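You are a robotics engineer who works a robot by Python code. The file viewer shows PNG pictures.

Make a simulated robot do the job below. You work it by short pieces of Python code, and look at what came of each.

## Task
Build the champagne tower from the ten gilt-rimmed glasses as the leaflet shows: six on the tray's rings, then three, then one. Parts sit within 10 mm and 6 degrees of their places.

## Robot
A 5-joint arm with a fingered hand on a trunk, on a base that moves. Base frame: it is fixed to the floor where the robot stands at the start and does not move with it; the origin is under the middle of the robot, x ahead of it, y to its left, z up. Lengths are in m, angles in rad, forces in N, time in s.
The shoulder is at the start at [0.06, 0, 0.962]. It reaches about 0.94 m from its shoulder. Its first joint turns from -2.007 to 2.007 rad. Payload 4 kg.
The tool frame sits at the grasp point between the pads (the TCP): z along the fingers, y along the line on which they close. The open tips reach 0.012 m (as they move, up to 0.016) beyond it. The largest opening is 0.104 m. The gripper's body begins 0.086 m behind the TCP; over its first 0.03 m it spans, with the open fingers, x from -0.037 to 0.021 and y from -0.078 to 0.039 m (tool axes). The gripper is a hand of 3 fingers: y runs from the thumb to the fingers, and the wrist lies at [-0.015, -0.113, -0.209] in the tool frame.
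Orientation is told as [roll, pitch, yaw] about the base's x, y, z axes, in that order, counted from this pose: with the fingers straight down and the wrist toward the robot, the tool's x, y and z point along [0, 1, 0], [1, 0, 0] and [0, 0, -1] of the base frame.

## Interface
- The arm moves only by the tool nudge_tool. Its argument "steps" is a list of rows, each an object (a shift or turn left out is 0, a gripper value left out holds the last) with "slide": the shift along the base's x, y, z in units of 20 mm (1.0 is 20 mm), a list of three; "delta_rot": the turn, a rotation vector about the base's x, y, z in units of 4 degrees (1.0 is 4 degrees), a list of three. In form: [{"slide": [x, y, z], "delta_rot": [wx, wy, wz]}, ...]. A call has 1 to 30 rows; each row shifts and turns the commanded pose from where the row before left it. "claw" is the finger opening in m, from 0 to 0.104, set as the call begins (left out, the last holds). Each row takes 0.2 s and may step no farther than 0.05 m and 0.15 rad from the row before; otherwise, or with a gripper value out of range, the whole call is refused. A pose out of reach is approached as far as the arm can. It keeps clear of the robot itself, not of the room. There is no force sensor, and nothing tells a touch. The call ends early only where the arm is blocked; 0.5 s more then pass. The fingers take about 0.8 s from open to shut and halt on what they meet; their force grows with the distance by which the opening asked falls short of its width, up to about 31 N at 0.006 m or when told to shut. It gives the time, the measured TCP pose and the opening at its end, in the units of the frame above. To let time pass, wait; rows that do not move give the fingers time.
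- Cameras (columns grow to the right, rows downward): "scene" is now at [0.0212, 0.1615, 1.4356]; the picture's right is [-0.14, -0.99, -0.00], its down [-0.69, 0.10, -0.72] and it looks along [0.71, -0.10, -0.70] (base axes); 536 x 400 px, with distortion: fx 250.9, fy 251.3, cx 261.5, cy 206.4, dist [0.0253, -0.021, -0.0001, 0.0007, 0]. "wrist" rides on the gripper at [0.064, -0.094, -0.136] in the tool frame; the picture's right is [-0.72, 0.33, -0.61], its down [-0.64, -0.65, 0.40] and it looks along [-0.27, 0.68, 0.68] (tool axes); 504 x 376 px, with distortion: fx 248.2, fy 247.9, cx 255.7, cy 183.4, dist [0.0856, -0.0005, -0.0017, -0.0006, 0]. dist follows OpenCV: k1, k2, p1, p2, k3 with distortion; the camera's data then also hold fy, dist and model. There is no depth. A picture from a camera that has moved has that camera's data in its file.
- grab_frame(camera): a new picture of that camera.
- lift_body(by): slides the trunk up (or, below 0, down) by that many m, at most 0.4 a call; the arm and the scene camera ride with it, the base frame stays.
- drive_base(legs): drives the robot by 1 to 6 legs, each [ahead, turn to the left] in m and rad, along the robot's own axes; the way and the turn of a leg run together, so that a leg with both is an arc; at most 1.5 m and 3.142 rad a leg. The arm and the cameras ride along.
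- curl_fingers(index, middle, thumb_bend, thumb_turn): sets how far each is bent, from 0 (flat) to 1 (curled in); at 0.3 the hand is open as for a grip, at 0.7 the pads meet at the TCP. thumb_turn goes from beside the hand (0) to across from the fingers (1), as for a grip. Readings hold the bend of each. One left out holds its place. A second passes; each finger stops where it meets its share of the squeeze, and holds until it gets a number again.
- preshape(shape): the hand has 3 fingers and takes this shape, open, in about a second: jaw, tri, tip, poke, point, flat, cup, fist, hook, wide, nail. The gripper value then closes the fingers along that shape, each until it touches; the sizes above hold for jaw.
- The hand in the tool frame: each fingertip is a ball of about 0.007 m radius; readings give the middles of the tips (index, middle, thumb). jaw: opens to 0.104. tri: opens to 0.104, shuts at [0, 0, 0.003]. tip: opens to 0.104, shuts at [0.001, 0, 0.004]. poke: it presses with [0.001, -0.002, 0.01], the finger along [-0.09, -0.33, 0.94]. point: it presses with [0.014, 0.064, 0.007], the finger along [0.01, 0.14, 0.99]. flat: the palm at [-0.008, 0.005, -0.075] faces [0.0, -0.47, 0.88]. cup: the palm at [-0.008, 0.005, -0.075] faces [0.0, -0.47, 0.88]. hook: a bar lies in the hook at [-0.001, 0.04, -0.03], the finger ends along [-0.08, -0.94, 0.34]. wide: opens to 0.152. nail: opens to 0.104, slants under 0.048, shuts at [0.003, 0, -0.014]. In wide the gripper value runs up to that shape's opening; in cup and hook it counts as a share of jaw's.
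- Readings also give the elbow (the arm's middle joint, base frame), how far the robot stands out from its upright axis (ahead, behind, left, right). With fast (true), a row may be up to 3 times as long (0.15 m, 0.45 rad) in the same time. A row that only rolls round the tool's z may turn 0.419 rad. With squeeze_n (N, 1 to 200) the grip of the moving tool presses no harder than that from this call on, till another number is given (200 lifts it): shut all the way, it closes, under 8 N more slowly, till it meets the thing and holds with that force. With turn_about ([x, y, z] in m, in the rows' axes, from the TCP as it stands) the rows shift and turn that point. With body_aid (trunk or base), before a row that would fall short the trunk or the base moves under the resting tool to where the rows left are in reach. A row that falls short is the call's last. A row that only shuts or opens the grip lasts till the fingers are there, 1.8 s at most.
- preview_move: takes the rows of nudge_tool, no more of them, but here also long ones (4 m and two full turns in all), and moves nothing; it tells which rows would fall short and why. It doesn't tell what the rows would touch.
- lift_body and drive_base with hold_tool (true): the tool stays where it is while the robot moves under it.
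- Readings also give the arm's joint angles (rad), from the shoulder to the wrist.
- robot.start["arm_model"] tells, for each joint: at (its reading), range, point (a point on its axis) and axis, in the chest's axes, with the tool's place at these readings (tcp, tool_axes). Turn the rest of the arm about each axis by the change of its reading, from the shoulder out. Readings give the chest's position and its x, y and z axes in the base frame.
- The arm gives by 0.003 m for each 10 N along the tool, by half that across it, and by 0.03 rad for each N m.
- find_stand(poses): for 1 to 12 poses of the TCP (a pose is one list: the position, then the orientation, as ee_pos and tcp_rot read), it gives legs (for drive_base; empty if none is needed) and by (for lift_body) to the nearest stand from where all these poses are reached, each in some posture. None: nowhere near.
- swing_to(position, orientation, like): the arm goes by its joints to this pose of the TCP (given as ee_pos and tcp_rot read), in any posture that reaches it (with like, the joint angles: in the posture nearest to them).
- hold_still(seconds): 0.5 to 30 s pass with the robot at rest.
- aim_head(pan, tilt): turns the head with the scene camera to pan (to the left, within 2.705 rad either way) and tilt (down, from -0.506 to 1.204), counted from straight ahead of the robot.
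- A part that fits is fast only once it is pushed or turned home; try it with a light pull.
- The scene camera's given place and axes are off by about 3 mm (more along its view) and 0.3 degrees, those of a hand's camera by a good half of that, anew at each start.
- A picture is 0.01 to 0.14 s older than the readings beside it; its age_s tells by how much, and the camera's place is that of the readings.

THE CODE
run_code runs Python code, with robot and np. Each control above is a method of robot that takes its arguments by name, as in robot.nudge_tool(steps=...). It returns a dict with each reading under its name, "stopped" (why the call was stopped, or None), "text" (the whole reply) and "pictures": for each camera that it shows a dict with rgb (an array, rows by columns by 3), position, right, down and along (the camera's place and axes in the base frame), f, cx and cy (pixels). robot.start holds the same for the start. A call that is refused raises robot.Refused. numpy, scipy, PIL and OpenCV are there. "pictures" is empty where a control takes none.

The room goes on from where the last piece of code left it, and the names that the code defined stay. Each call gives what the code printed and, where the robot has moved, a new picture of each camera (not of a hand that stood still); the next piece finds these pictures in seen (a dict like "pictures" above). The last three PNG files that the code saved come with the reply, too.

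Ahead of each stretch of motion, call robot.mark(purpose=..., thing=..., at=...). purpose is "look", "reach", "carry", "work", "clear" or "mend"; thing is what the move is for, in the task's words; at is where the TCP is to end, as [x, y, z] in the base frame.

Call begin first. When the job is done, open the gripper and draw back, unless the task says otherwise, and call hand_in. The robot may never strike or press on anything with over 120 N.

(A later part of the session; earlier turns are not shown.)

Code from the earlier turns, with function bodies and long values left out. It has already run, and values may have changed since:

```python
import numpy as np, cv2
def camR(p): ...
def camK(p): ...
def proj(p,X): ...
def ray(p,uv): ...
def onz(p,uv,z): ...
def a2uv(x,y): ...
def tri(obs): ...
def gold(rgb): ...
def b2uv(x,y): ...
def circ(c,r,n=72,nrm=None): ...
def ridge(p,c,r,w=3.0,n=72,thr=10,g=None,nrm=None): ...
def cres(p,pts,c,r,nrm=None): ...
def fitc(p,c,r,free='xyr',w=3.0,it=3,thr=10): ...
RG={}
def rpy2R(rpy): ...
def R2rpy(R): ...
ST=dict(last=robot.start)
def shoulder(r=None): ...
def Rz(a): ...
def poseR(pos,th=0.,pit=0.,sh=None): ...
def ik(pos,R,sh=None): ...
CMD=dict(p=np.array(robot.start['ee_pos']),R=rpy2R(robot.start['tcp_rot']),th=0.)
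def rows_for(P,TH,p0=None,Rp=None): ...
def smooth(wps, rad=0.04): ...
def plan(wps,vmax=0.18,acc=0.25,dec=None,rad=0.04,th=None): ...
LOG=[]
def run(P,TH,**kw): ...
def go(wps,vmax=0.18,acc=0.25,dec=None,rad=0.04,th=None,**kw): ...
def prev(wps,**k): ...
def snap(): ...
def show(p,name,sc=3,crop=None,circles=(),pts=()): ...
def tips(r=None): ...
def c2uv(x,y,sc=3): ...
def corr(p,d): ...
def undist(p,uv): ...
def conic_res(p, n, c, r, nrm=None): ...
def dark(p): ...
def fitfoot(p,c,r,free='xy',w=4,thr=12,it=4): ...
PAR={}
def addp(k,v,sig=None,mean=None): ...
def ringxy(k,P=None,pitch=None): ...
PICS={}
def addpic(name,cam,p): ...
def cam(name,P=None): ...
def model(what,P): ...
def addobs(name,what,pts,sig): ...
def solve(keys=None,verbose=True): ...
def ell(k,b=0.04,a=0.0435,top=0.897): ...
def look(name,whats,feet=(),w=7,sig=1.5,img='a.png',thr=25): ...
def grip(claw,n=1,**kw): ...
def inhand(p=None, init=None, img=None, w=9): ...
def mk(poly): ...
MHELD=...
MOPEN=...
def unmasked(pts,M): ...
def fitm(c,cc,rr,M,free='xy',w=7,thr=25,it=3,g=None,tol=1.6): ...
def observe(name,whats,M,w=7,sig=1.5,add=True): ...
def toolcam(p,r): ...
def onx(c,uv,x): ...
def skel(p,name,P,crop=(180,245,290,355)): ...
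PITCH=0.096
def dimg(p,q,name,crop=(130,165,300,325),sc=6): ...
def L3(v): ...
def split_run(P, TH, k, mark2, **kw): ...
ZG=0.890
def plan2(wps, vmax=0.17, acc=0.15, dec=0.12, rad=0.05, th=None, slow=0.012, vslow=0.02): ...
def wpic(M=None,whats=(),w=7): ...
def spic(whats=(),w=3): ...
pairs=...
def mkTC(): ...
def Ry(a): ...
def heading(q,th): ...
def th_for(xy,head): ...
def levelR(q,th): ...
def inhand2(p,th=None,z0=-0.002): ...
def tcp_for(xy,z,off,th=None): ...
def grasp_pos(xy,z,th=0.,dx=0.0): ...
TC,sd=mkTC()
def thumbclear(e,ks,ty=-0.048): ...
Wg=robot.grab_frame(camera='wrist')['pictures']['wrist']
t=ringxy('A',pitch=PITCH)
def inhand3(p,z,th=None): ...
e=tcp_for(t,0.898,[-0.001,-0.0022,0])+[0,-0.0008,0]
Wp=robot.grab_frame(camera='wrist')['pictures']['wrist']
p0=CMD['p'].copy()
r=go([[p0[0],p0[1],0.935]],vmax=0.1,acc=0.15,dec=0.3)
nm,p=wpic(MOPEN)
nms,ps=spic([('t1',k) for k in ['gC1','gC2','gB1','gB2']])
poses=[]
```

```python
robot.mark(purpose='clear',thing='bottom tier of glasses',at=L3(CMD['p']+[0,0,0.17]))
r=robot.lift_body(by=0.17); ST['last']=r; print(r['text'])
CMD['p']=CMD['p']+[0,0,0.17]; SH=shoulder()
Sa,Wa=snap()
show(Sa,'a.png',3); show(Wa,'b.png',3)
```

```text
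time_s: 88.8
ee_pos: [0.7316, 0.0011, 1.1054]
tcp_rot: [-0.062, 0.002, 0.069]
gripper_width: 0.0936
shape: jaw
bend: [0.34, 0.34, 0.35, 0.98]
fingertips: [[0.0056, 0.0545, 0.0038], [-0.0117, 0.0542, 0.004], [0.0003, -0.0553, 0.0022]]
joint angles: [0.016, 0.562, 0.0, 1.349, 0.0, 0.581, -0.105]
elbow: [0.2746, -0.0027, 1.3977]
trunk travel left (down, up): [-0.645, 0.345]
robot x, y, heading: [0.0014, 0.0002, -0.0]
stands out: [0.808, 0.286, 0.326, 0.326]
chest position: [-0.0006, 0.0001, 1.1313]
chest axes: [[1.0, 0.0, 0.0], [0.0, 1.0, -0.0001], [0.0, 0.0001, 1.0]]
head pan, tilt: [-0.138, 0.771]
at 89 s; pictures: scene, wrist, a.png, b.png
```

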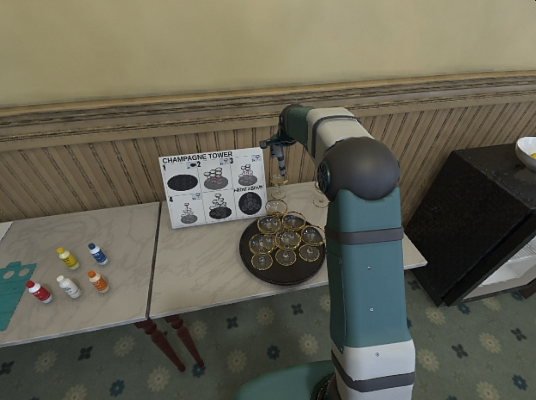

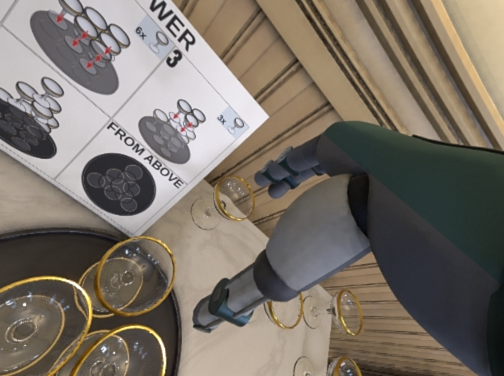

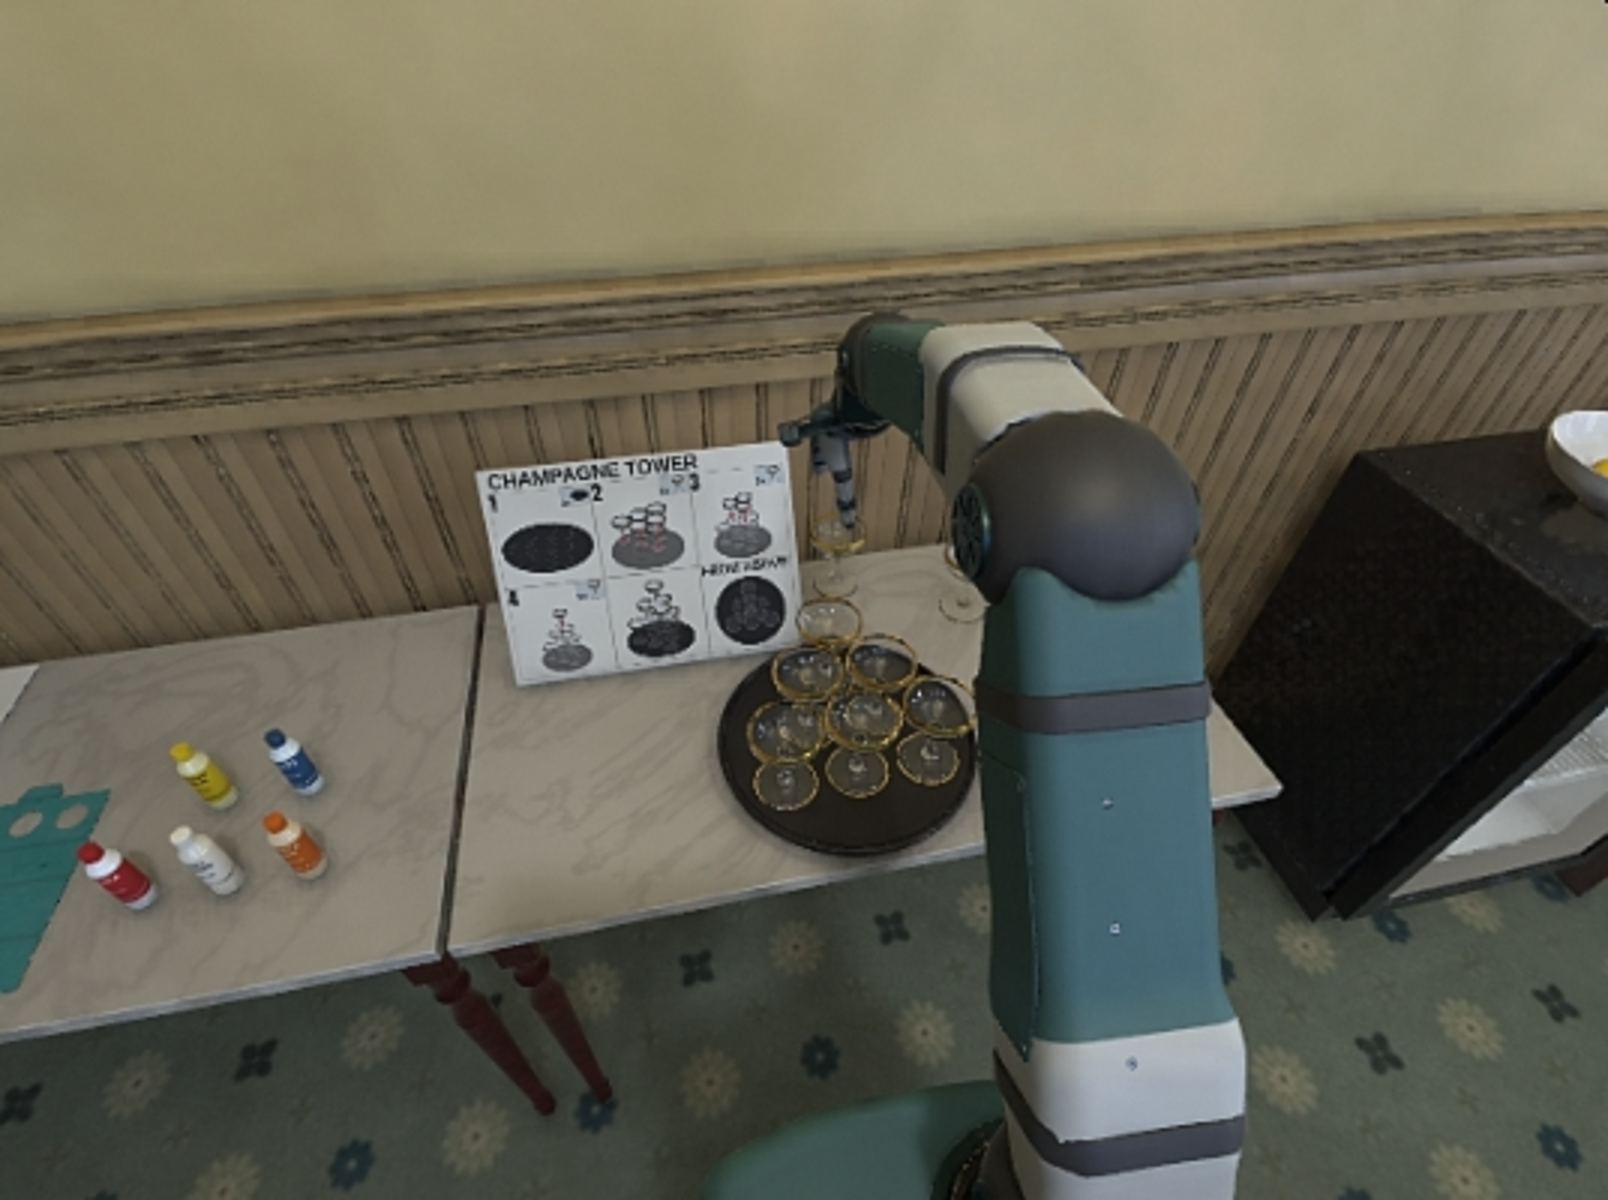

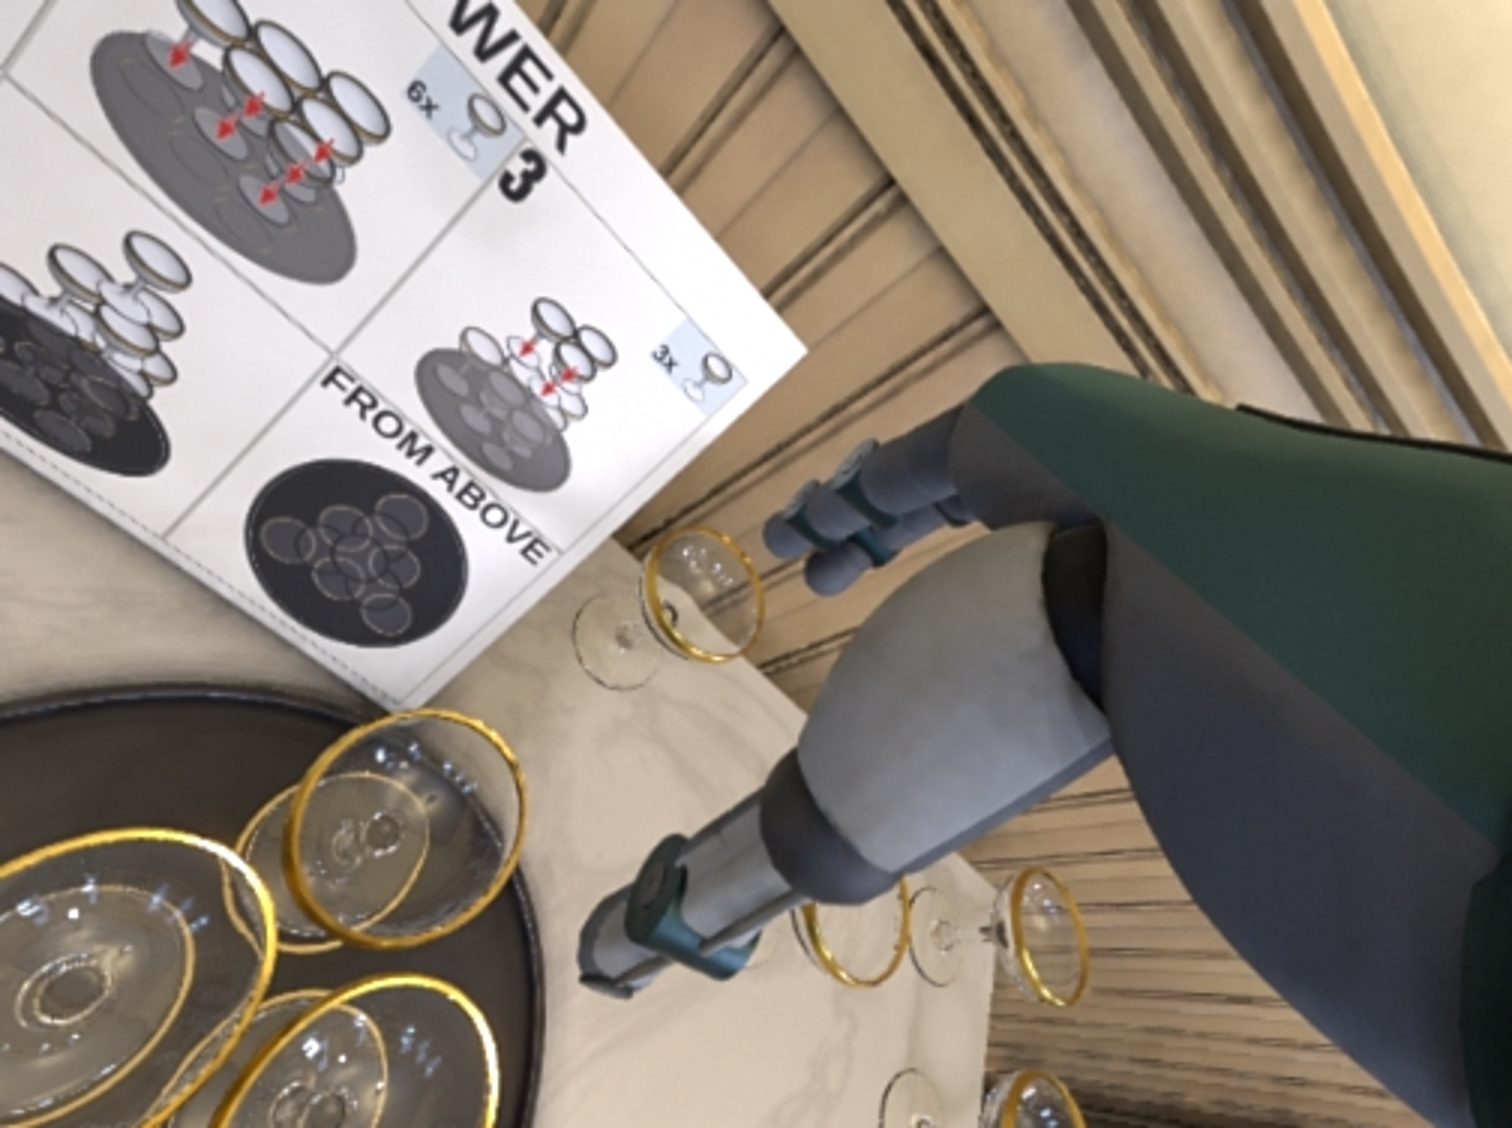

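```python
robot.mark(purpose='look',thing='floor between the base and the table',at=L3(CMD['p']))
r=robot.aim_head(pan=0.15,tilt=1.08); ST['last']=r
Sb=robot.grab_frame(camera='scene')['pictures']['scene']; print({k:v for k,v in Sb.items() if k!='rgb'})
box=[[x,y,z] for z in (0.25,) for x in (-0.286,0.286) for y in (-0.326,0.326)]
show(Sb,'a.png',3,pts=box+[[0.286,0,0.25]])
```

```text
{'position': array([0.0038, 0.1826, 1.5816]), 'right': array([ 0.1499, -0.9887,  0.0001]), 'down': array([-0.8721, -0.1323, -0.4711]), 'along': array([ 0.4657,  0.0706, -0.8821]), 'f': 250.9, 'cx': 261.5, 'cy': 206.4, 'fy': 251.3, 'dist': array([ 0.0253, -0.021 , -0.0001,  0.0007,  0.    ]), 'model': 'radial', 'age_s': 0.027}
at 90 s; pictures: scene, wrist, a.png
```

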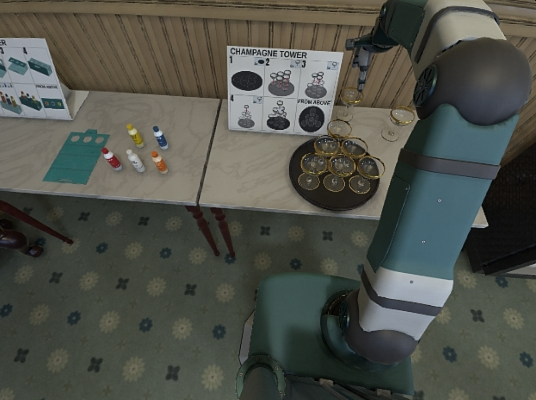

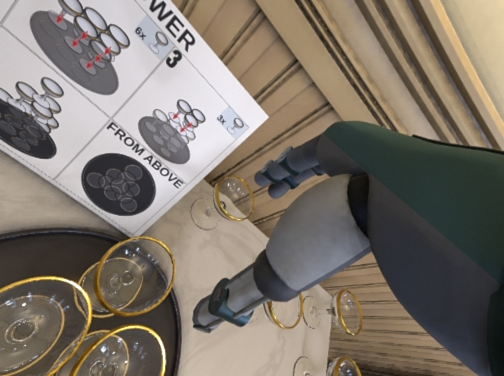

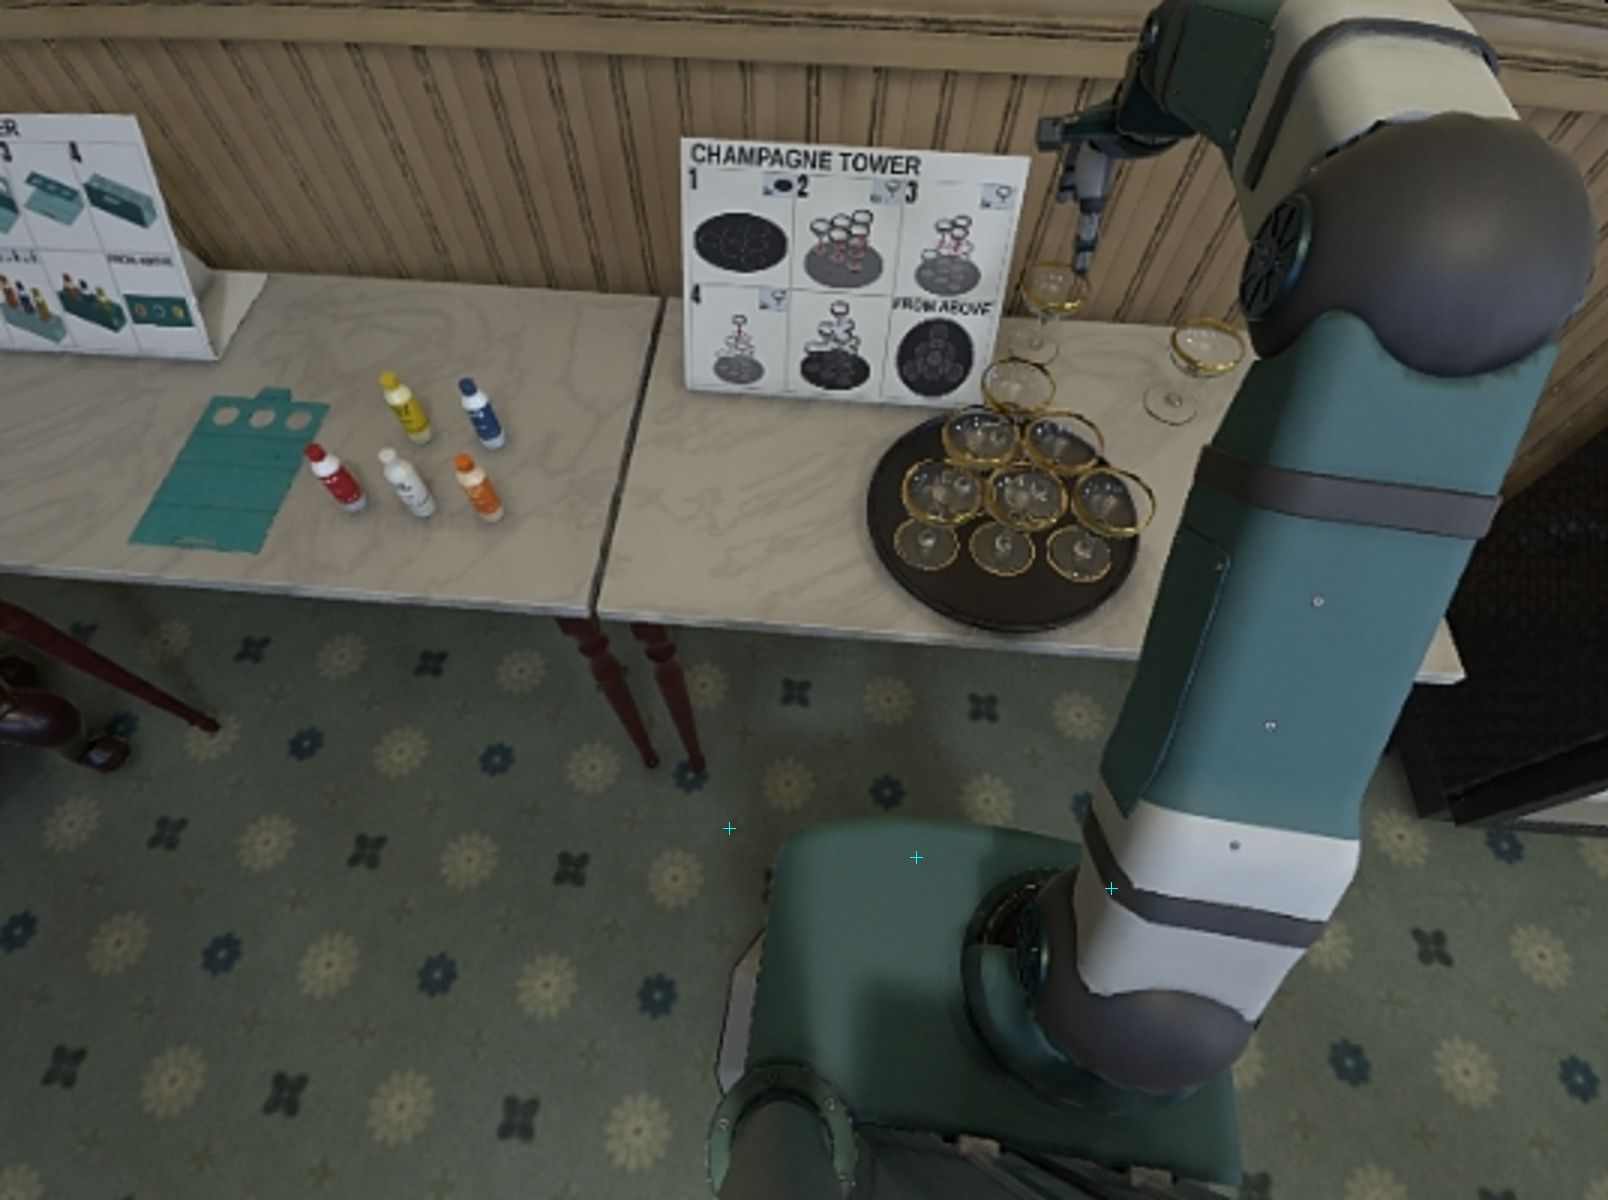

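```python
for z in (0.1,0.25,0.4,0.6): print(z,onz(Sb,[c2uv(718,1060),c2uv(735,968),c2uv(760,930)],z).round(3).tolist())
sh=np.array([0.216,-0.166,SH[2]])
for k,xy,zs in [(k,PAR[k],(0.89,1.04)) for k in['R3','R4','R5','R6']]+[(k,ringxy(k),(1.008,1.05)) for k in('D1','D2','D0')]+[('E',ringxy('E'),(1.118,1.16))]:
    for z in zs:
        q=np.r_[xy,z]; j,D=ik(q,poseR(q,0,sh=sh),sh=sh); print(k,z,round(D,3),None if j is None else (j+[-0.5,-0.11,0.211]).round(2))
```

```text
0.1 [[-0.065, 0.288, 0.1], [0.078, 0.285, 0.1], [0.147, 0.251, 0.1]]
0.25 [[-0.058, 0.277, 0.25], [0.071, 0.275, 0.25], [0.132, 0.244, 0.25]]
0.4 [[-0.051, 0.267, 0.4], [0.063, 0.264, 0.4], [0.118, 0.237, 0.4]]
0.6 [[-0.042, 0.252, 0.6], [0.053, 0.251, 0.6], [0.098, 0.228, 0.6]]
R3 0.89 0.544 [-0.04  0.82  1.57]
R3 1.04 0.555 [-0.04  0.58  1.51]
R4 0.89 0.658 [-0.14  1.16  0.9 ]
R4 1.04 0.667 [-0.14  0.98  0.81]
R5 0.89 0.524 [-0.36  0.78  1.66]
R5 1.04 0.536 [-0.36  0.52  1.6 ]
R6 0.89 0.613 [-0.64  1.    1.21]
R6 1.04 0.623 [-0.64  0.79  1.15]
D1 1.008 0.323 [-0.96  0.06  2.39]
D1 1.05 0.337 [-0.96 -0.03  2.35]
D2 1.008 0.294 [-0.74 -0.02  2.48]
D2 1.05 0.309 [-0.74 -0.12  2.44]
D0 1.008 0.382 [-0.81  0.21  2.2 ]
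D0 1.05 0.393 [-0.81  0.13  2.16]
E 1.118 0.375 [-0.84 -0.13  2.22]
E 1.16 0.399 [-0.84 -0.17  2.14]
at 90 s; pictures: none, as the robot has not moved
```

```python
addpic('Wa','w',Wa); o=observe('Wa',[('rim','R6'),('foot','R6'),('rim','R4'),('foot','R4')],MOPEN); o=observe('Wa',[('t1','gA'),('t1','gB1'),('t1','gB2')],MOPEN,w=6,sig=3.0)
robot.mark(purpose='reach',thing='gilt-rimmed glass (first of the three)',at=L3(np.r_[PAR['R3'],0.89]))
before=ST['last']
r=robot.drive_base(legs=[[0,-0.98],[0.224,0.44]]); ST['last']=r; LOG.append(r); print(r['text'])
SH=shoulder(); print(SH)
Sc,Wc=snap()
allc=[model((t_,k),PAR) for k in ['R3','R4','R5','R6'] for t_ in('rim','foot')]+[model(('t1',k),PAR) for k in ['gC1','gC2','gC3','gB1','gB2','gA']]
show(corr(Sc,PAR['cs']),'a.png',6,crop=(130,70,400,260),circles=allc); show(corr(Wc,PAR['cw']),'b.png',3,circles=allc)
```

```text
('rim', 'R6') [ 0.9311 -0.0505  0.8922] d mm [-1.3  0.3] 52 0.16
('foot', 'R6') [ 0.9308 -0.0503  0.7855] d mm [-1.5  0.5] 42 0.22
('rim', 'R4') [ 0.9406 -0.4258  0.8922] d mm [-0.4  1. ] 47 0.24
('foot', 'R4') [ 0.9398 -0.4252  0.7855] d mm [-1.2  1.5] 42 0.35
('t1', 'gA') [0.7304 0.0005 0.9012] d mm [0.1 0.7] 71 0.19
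('t1', 'gB1') [0.6447 0.043  0.9012] d mm [ 0.3 -0.3] 30 0.24
('t1', 'gB2') [ 0.6492 -0.0533  0.9012] d mm [-1.3  0. ] 28 0.31
time_s: 94.5
ee_pos: [0.7922, -0.5259, 1.1052]
tcp_rot: [-0.059, 0.002, -0.474]
gripper_width: 0.0936
shape: jaw
bend: [0.34, 0.34, 0.35, 0.98]
fingertips: [[0.0056, 0.0545, 0.0038], [-0.0117, 0.0542, 0.004], [0.0003, -0.0553, 0.0022]]
joint angles: [0.016, 0.562, 0.0, 1.347, 0.0, 0.585, -0.099]
elbow: [0.3993, -0.2941, 1.3981]
trunk travel left (down, up): [-0.644, 0.346]
robot x, y, heading: [0.1646, -0.1545, -0.533]
stands out: [0.808, 0.286, 0.326, 0.326]
chest position: [0.1625, -0.1521, 1.1313]
chest axes: [[0.8593, -0.5115, -0.0004], [0.5115, 0.8593, -0.0002], [0.0005, 0.0, 1.0]]
head pan, tilt: [0.15, 1.08]
[ 0.2141 -0.1828  1.1313]
at 94 s; pictures: scene, wrist, a.png, b.png
```

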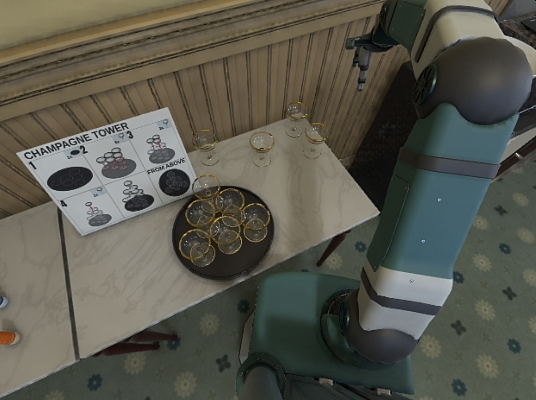

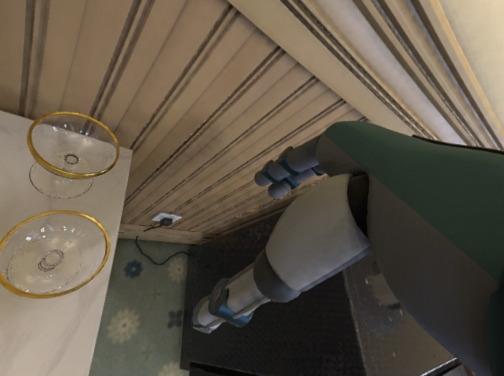

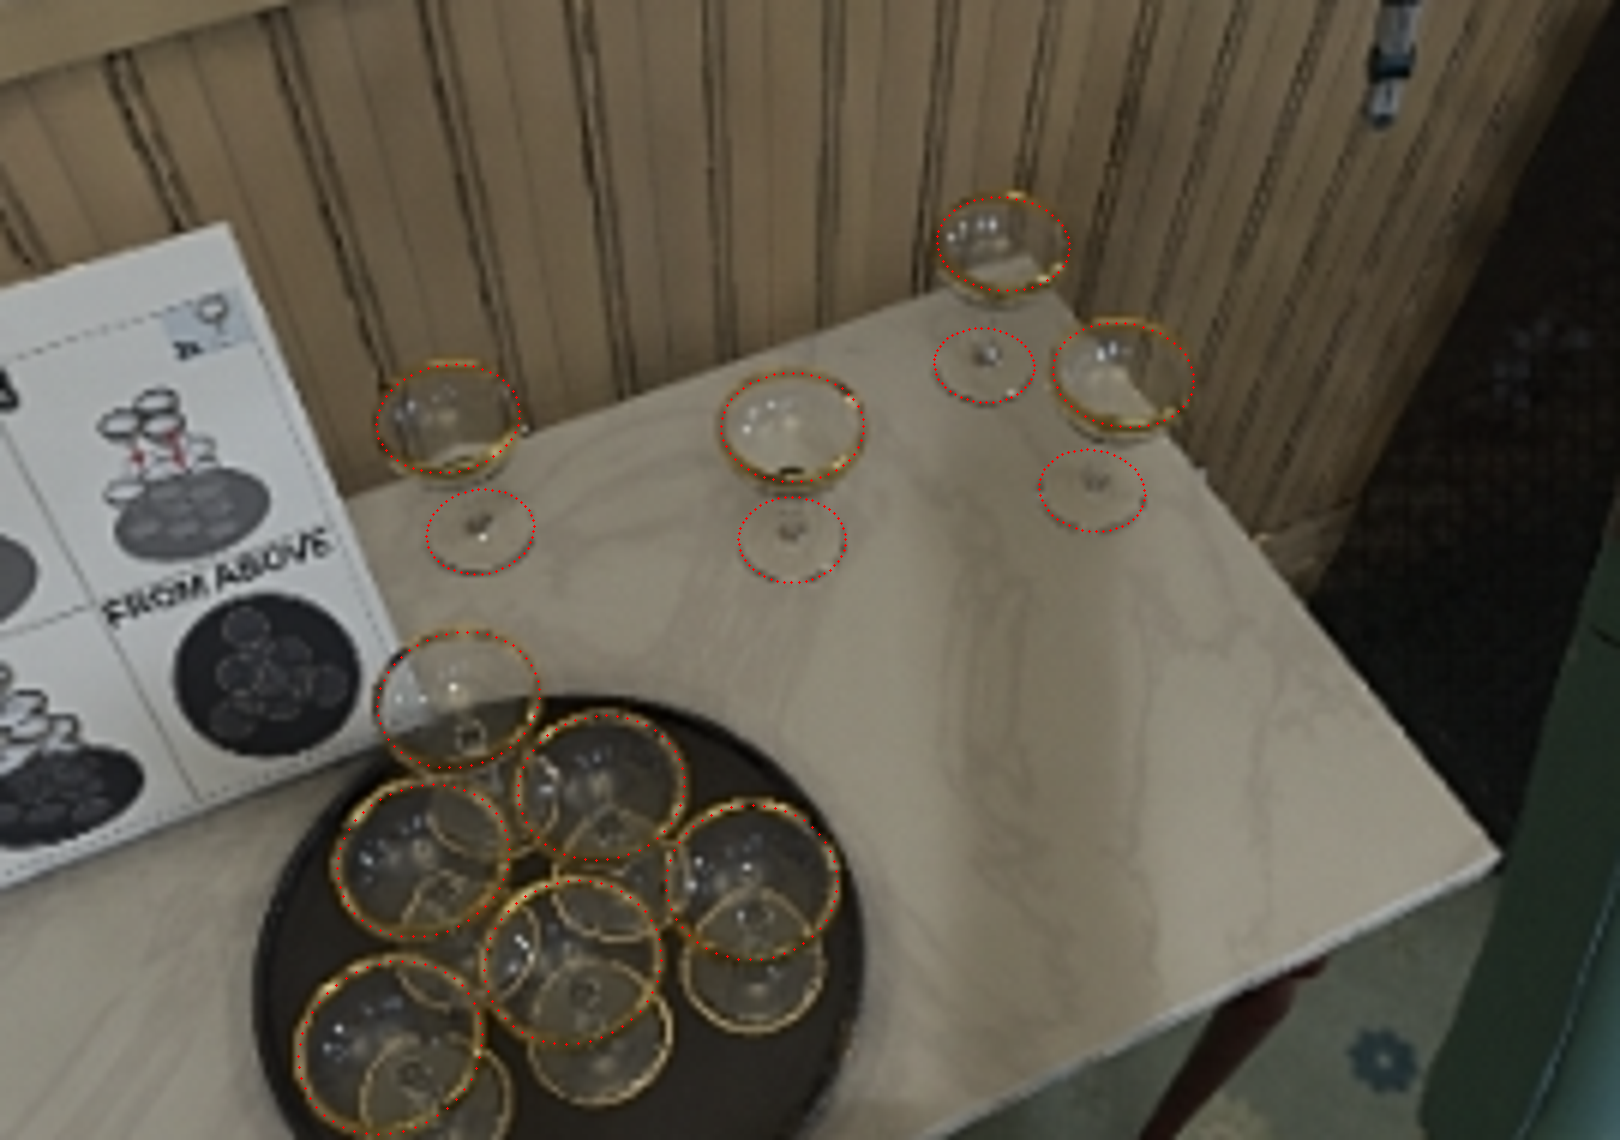

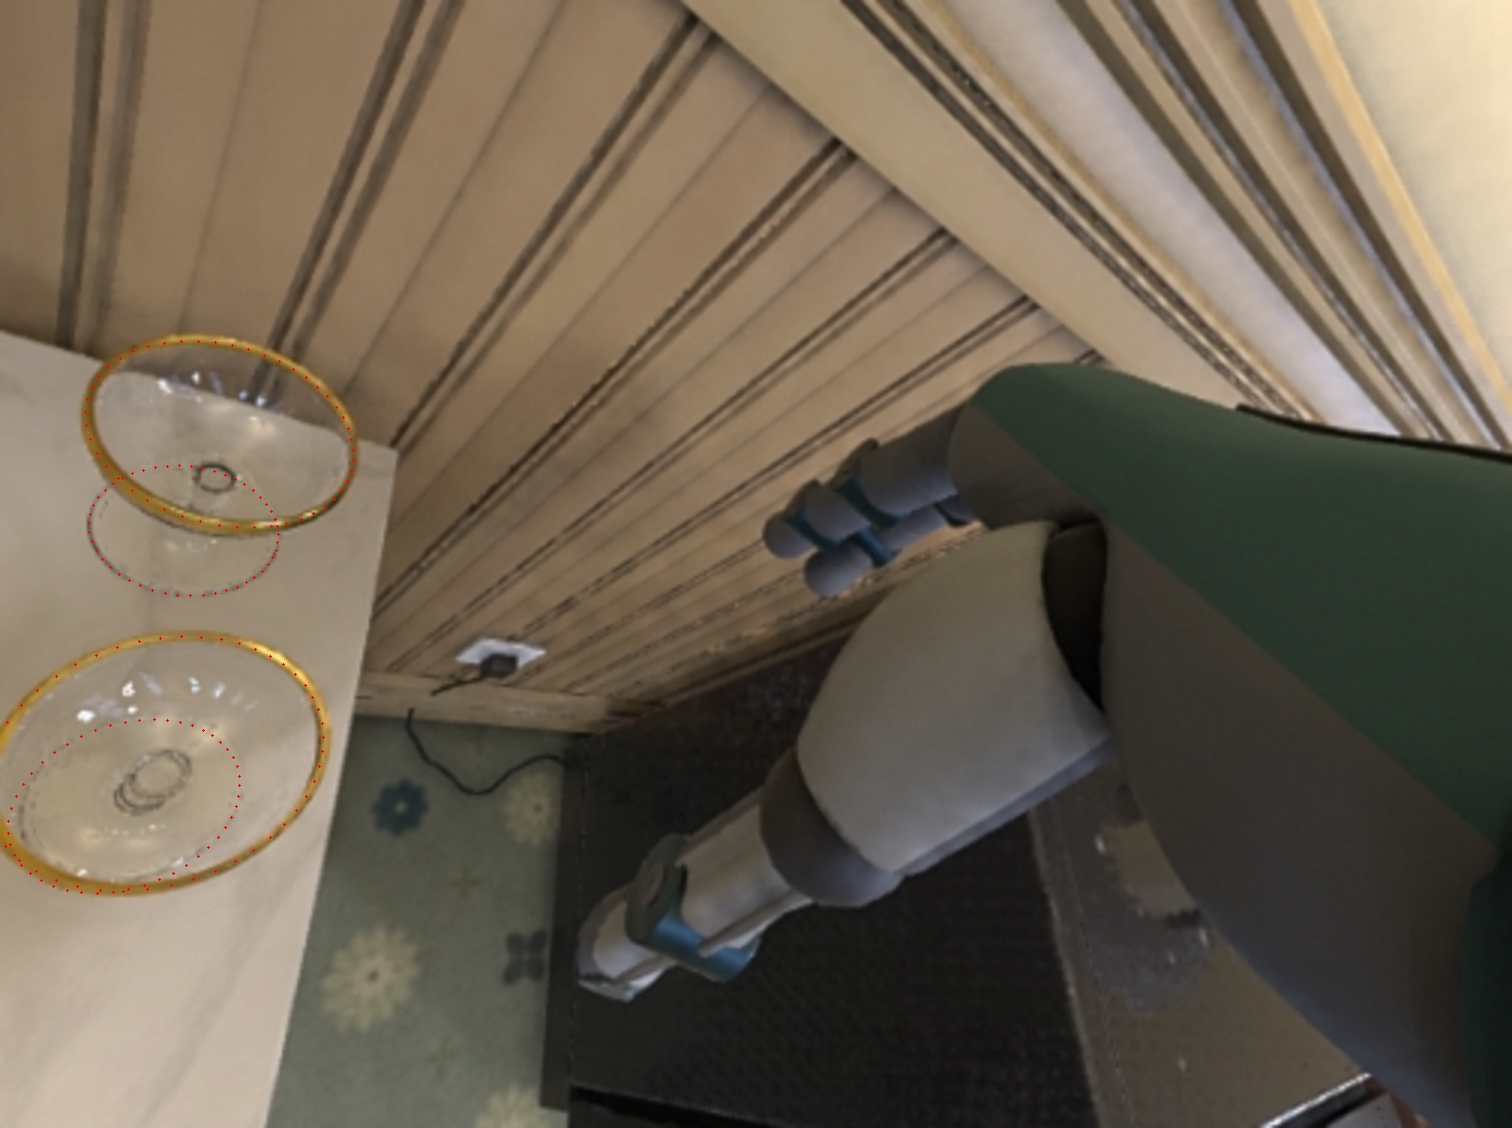

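```python
addpic('Sc','s',Sc); addpic('Wc','w',Wc); pairs.append((Wc,r))
o=observe('Sc',[('t1',k) for k in ['gC1','gC2','gC3','gB1','gB2','gA']]+[('rim',k) for k in ['R3','R4','R5','R6']]+[('foot',k) for k in ['R3','R4','R5','R6']],None,w=2.5,sig=0.8)
o=observe('Wc',[('rim','R3'),('rim','R4'),('foot','R4')],MOPEN,w=5)
s=solve(keys=[k for k in PAR if not k.startswith('n_') or k[2:] in list(PICS)[-12:]])
for k in RG: print(k,'off ring mm',((PAR['g'+k]-ringxy(k))*1000).round(1))
print({k:ringxy(k) for k in('D0','D1','D2','E')})
print(np.mean([PAR['g'+k] for k in('A','B1','B2')],0),np.mean([PAR['g'+k] for k in('C1','B1','C2')],0),np.mean([PAR['g'+k] for k in('C2','C3','B2')],0))
CMD['p']=np.array(r['ee_pos']); CMD['R']=rpy2R(r['tcp_rot'])
print(R2rpy(poseR(CMD['p'],CMD['th'])),r['tcp_rot'])
q=grasp_pos(PAR['R3'],ZG,0.)
pv=prev([[q[0],q[1],0.99],q],vmax=0.18,acc=0.2,dec=0.08,rad=0.06,th=0.)
print(q+np.array(r['fingertips'])@poseR(q).T)
```

```text
('t1', 'gC1') [0.556  0.0846 0.9012] d mm [1.5 0.2] 68 0.1
('t1', 'gC2') [ 0.5639 -0.0086  0.9012] d mm [0.6 0.6] 67 0.13
('t1', 'gC3') [ 0.5715 -0.1059  0.9012] d mm [ 0.9 -0.1] 60 0.12
('t1', 'gB1') [0.6468 0.0433 0.9012] d mm [2.4 0. ] 57 0.11
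('t1', 'gB2') [ 0.651  -0.0529  0.9012] d mm [0.6 0.4] 52 0.08
('t1', 'gA') [0.7321 0.0007 0.9012] d mm [1.8 0.8] 52 0.12
('rim', 'R3') [ 0.8112 -0.4454  0.8922] d mm [ 1.1 -0.3] 54 0.08
('rim', 'R4') [ 0.9424 -0.4261  0.8922] d mm [1.4 0.7] 43 0.12
('rim', 'R5') [ 0.8489 -0.2406  0.8922] d mm [0.9 0.4] 55 0.07
('rim', 'R6') [ 0.9336 -0.0503  0.8922] d mm [1.2 0.5] 45 0.07
('foot', 'R3') [ 0.8107 -0.445   0.7855] d mm [0.5 0.2] 26 0.15
('foot', 'R4') [ 0.9402 -0.426   0.7855] d mm [-0.8  0.8] 28 0.17
('foot', 'R5') [ 0.8491 -0.2406  0.7855] d mm [1.1 0.3] 30 0.19
('foot', 'R6') [ 0.9332 -0.0505  0.7855] d mm [0.8 0.3] 33 0.14
('rim', 'R3') [ 0.8107 -0.4457  0.8922] d mm [ 0.6 -0.6] 60 0.13
('rim', 'R4') [ 0.9416 -0.4269  0.8922] d mm [ 0.7 -0.2] 66 0.25
('foot', 'R4') [ 0.9413 -0.4268  0.7855] d mm [ 0.3 -0. ] 32 0.15
cs [ 0.0019  0.0011 -0.0006 -0.0009 -0.0018  0.0002] [0.7 0.7 0.4 0.8 0.8 0.4]
cw [ 0.0002 -0.0002  0.0008  0.0029  0.002   0.0025] [0.2 0.2 0.2 0.5 0.4 0.4]
L1 [0.512  0.3739] [0.3 0.3]
L2 [0.4958 0.2222] [0.3 0.3]
L3 [0.6872 0.4007] [0.3 0.3]
L4 [0.6795 0.2455] [0.3 0.3]
R1 [ 0.5528 -0.3399] [0.3 0.3]
R2 [ 0.6829 -0.3724] [0.3 0.3]
R3 [ 0.8103 -0.4453] [0.4 0.4]
R4 [ 0.9409 -0.4266] [0.5 0.4]
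R5 [ 0.8479 -0.2409] [0.4 0.4]
R6 [ 0.9321 -0.0508] [0.5 0.4]
zrim [0.8921] [0.3]
rrim [0.0429] [0.]
zfoot [0.7854] [0.3]
rfoot [0.0356] [0.1]
tray [ 0.6196 -0.0073  0.0642  0.0942] [0.3 0.2 0.7 0.1]
zring [0.7896] [0.3]
rring [0.0383] [0.]
corner [ 0.4736 -0.5434  0.7802] [0.7 0.8 1.4]
zrim1 [0.9012] [0.4]
gC2 [ 0.5632 -0.0092] [0.4 0.3]
gC3 [ 0.5706 -0.1061] [0.4 0.4]
gC1 [0.5548 0.0843] [0.4 0.3]
gB1 [0.6456 0.043 ] [0.4 0.3]
gB2 [ 0.6497 -0.0533] [0.4 0.4]
gA [0.7308 0.0005] [0.5 0.4]
A off ring mm [2.6 0.8]
B1 off ring mm [1.8 1.5]
B2 off ring mm [-0.1 -0.8]
C1 off ring mm [-4.5  1. ]
C2 off ring mm [-2.2  1.6]
C3 off ring mm [-0.8 -1.3]
{'D0': array([ 0.6739, -0.0038]), 'D1': array([0.5895, 0.038 ]), 'D2': array([ 0.5955, -0.056 ]), 'E': array([ 0.6196, -0.0073])}
[ 0.6754 -0.0033] [0.5879 0.0393] [ 0.5945 -0.0562]
[-0.062   0.     -0.4705] [-0.059, 0.002, -0.474]
15 every row is in reach
fingertips at the last pose, as now bent (base frame): [[0.861, -0.463, 0.887], [0.854, -0.478, 0.887], [0.76, -0.422, 0.887]]
[[ 0.8622 -0.4628  0.8862]
 [ 0.8546 -0.4784  0.886 ]
 [ 0.7605 -0.4211  0.8878]]
at 94 s; pictures: scene, wrist
```

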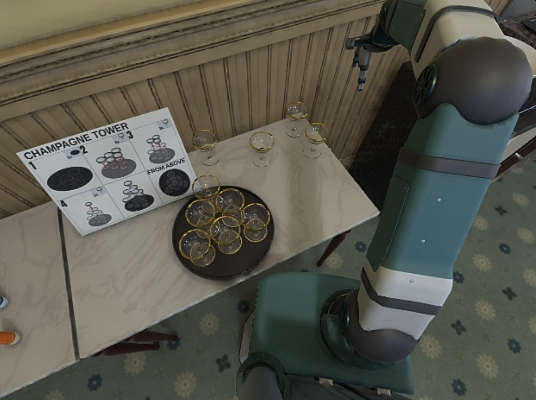

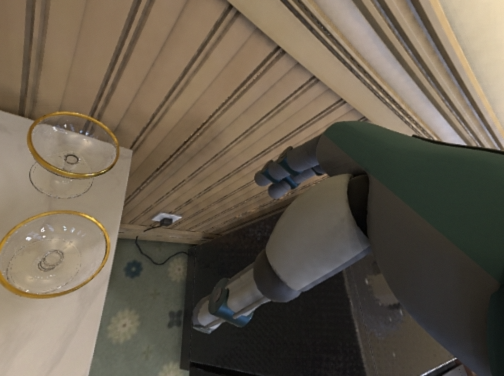

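```python
robot.mark(purpose='reach',thing='gilt-rimmed glass (first of the three)',at=L3(q))
r=go([[q[0],q[1],0.99],q],vmax=0.18,acc=0.2,dec=0.08,rad=0.06,th=0.,claw=0.104)
nm,p=wpic(MOPEN,[('rim','R3'),('foot','R3'),('rim','R4'),('foot','R4')],w=9); a=inhand2(p); pairs.append((p,r))
print(r['fingertips'],r['joint angles'])
print('wall',onz(cam('Wc'),[c2uv(400,722),c2uv(590,735)],0.0), 'table back', onz(cam('Sc'),[[130+350/6,70+497/6],[130+1030/6,70+268/6]],0.783))
show(cam(nm),'a.png',3,circles=[model((t,k),PAR) for k in ['R3','R4'] for t in('rim','foot')],pts=tips())
```

```text
t 97.6 rows 15 stopped None pos [0.8091, -0.4451, 0.8902] err mm [-1.4 -0.3  0.2] rot err deg [-0.21  0.1  -0.05] w 0.0989
('rim', 'R3') [ 0.8092 -0.4465  0.8921] d mm [-1.1 -1.2] 25 0.29
('foot', 'R3') [ 0.8094 -0.4464  0.7854] d mm [-0.9 -1.1] 40 0.22
('rim', 'R4') [ 0.9409 -0.4282  0.8921] d mm [-0.  -1.5] 69 0.59
('foot', 'R4') [ 0.9402 -0.4279  0.7854] d mm [-0.7 -1.3] 43 0.17
in hand: rim [-0.3  0.  -2.8] 25 0.15  foot [  0.1   0.6 103.9] 41 0.18
[[0.0057, 0.0576, 0.0027], [-0.0111, 0.0598, 0.0045], [-0.0006, -0.0601, 0.002]] [-0.099, 0.81, 0.0, 1.595, 0.0, 0.089, -0.002]
wall [[ 1.0597 -0.753   0.    ]
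 [ 1.0836 -1.0706  0.    ]] table back [[ 0.991   0.0208  0.783 ]
 [ 1.0132 -0.5022  0.783 ]]
at 98 s; pictures: scene, wrist, a.png
```

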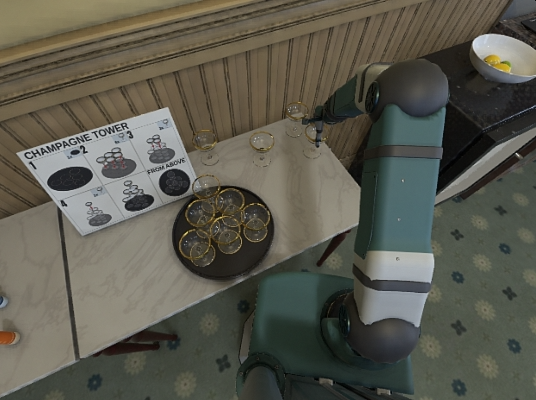

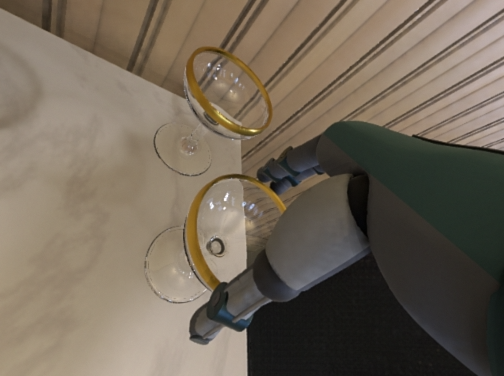

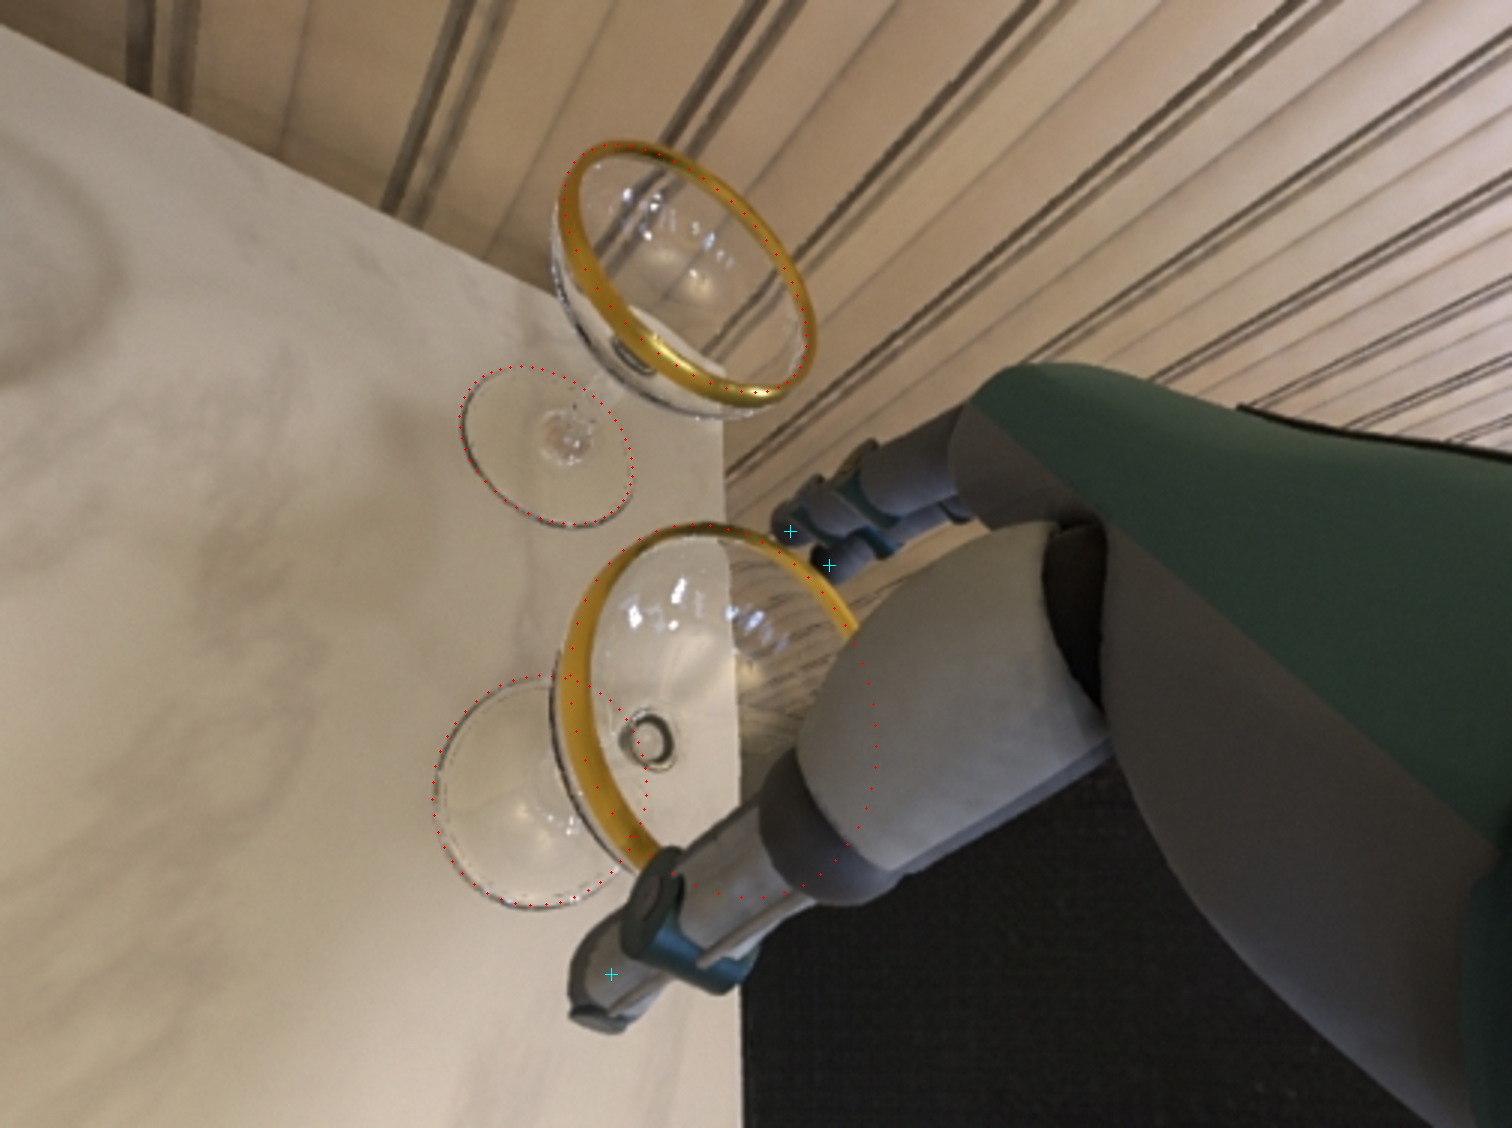

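```python
r=grip(0.0,squeeze_n=8); Wg=robot.grab_frame(camera='wrist')['pictures']['wrist']; a=inhand2(Wg); pairs.append((Wg,r)); ag=a
assert 0.076<r['gripper_width']<0.087
t=ringxy('D1',pitch=PITCH); q=CMD['p'].copy(); e=tcp_for(t,1.011,a[0]); print(t,e)
robot.mark(purpose='carry',thing='gilt-rimmed glass to the left place of the second tier',at=L3(e))
P,TH=plan([[q[0],q[1],1.048],[e[0],e[1],1.048],[e[0],e[1],1.024]],vmax=0.18,acc=0.15,dec=0.08,rad=[0.1,0.03]); print(len(P))
r=run(P,TH)
nm,p=wpic(MHELD); pairs.append((p,r))
o=observe(nm,[('t1',k) for k in ['gC1','gC2','gB1','gA','gC3']],MHELD,w=6,add=False)
inhand3(p,ag[0][2]); print(r['fingertips'],r['joint angles'])
dimg(Wg,p,'b.png',crop=(125,165,295,325),sc=6)
show(cam(nm),'a.png',3,circles=[model(('t1',k),PAR) for k in ['gC1','gC2','gB1','gA','gC3','gB2']])
```

```text
t 99.0 None pos [0.8089, -0.4451, 0.8907] w 0.081 tips [[0.0051, 0.0484, 0.0043], [-0.0105, 0.0487, 0.0044], [0.0005, -0.0467, 0.0029]] [0.38, 0.38, 0.4, 0.99]
in hand: rim [ 0.1  1.5 -2.2] 23 0.2  foot [  0.4   1.3 104.5] 39 0.24
[0.5889 0.0389] [0.5876 0.038  1.011 ]
27
t 104.7 rows 27 stopped None pos [0.5873, 0.0373, 1.0262] err mm [-0.3 -0.7  2.2] rot err deg [ 0.   -0.13  0.06] w 0.0788
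('t1', 'gC1') [0.5566 0.0849 0.9012] d mm [1.8 0.7] 55 0.26
('t1', 'gC2') [ 0.5648 -0.008   0.9012] d mm [1.6 1.2] 28 0.28
('t1', 'gB1') [0.6456 0.043  0.9012] d mm [0. 0.] 0 9
('t1', 'gA') [0.7308 0.0005 0.9012] d mm [0. 0.] 0 9
('t1', 'gC3') [ 0.5713 -0.1057  0.9012] d mm [0.7 0.4] 11 0.11
fixed z [ 0.2  2.2 -2.2] 31 0.5
[[0.0051, 0.0484, 0.0043], [-0.0105, 0.0487, 0.0044], [0.0009, -0.046, 0.0032]] [-1.035, 0.04, 0.0, 2.351, 0.0, 0.103, -0.002]
at 105 s; pictures: scene, wrist, b.png, a.png
```

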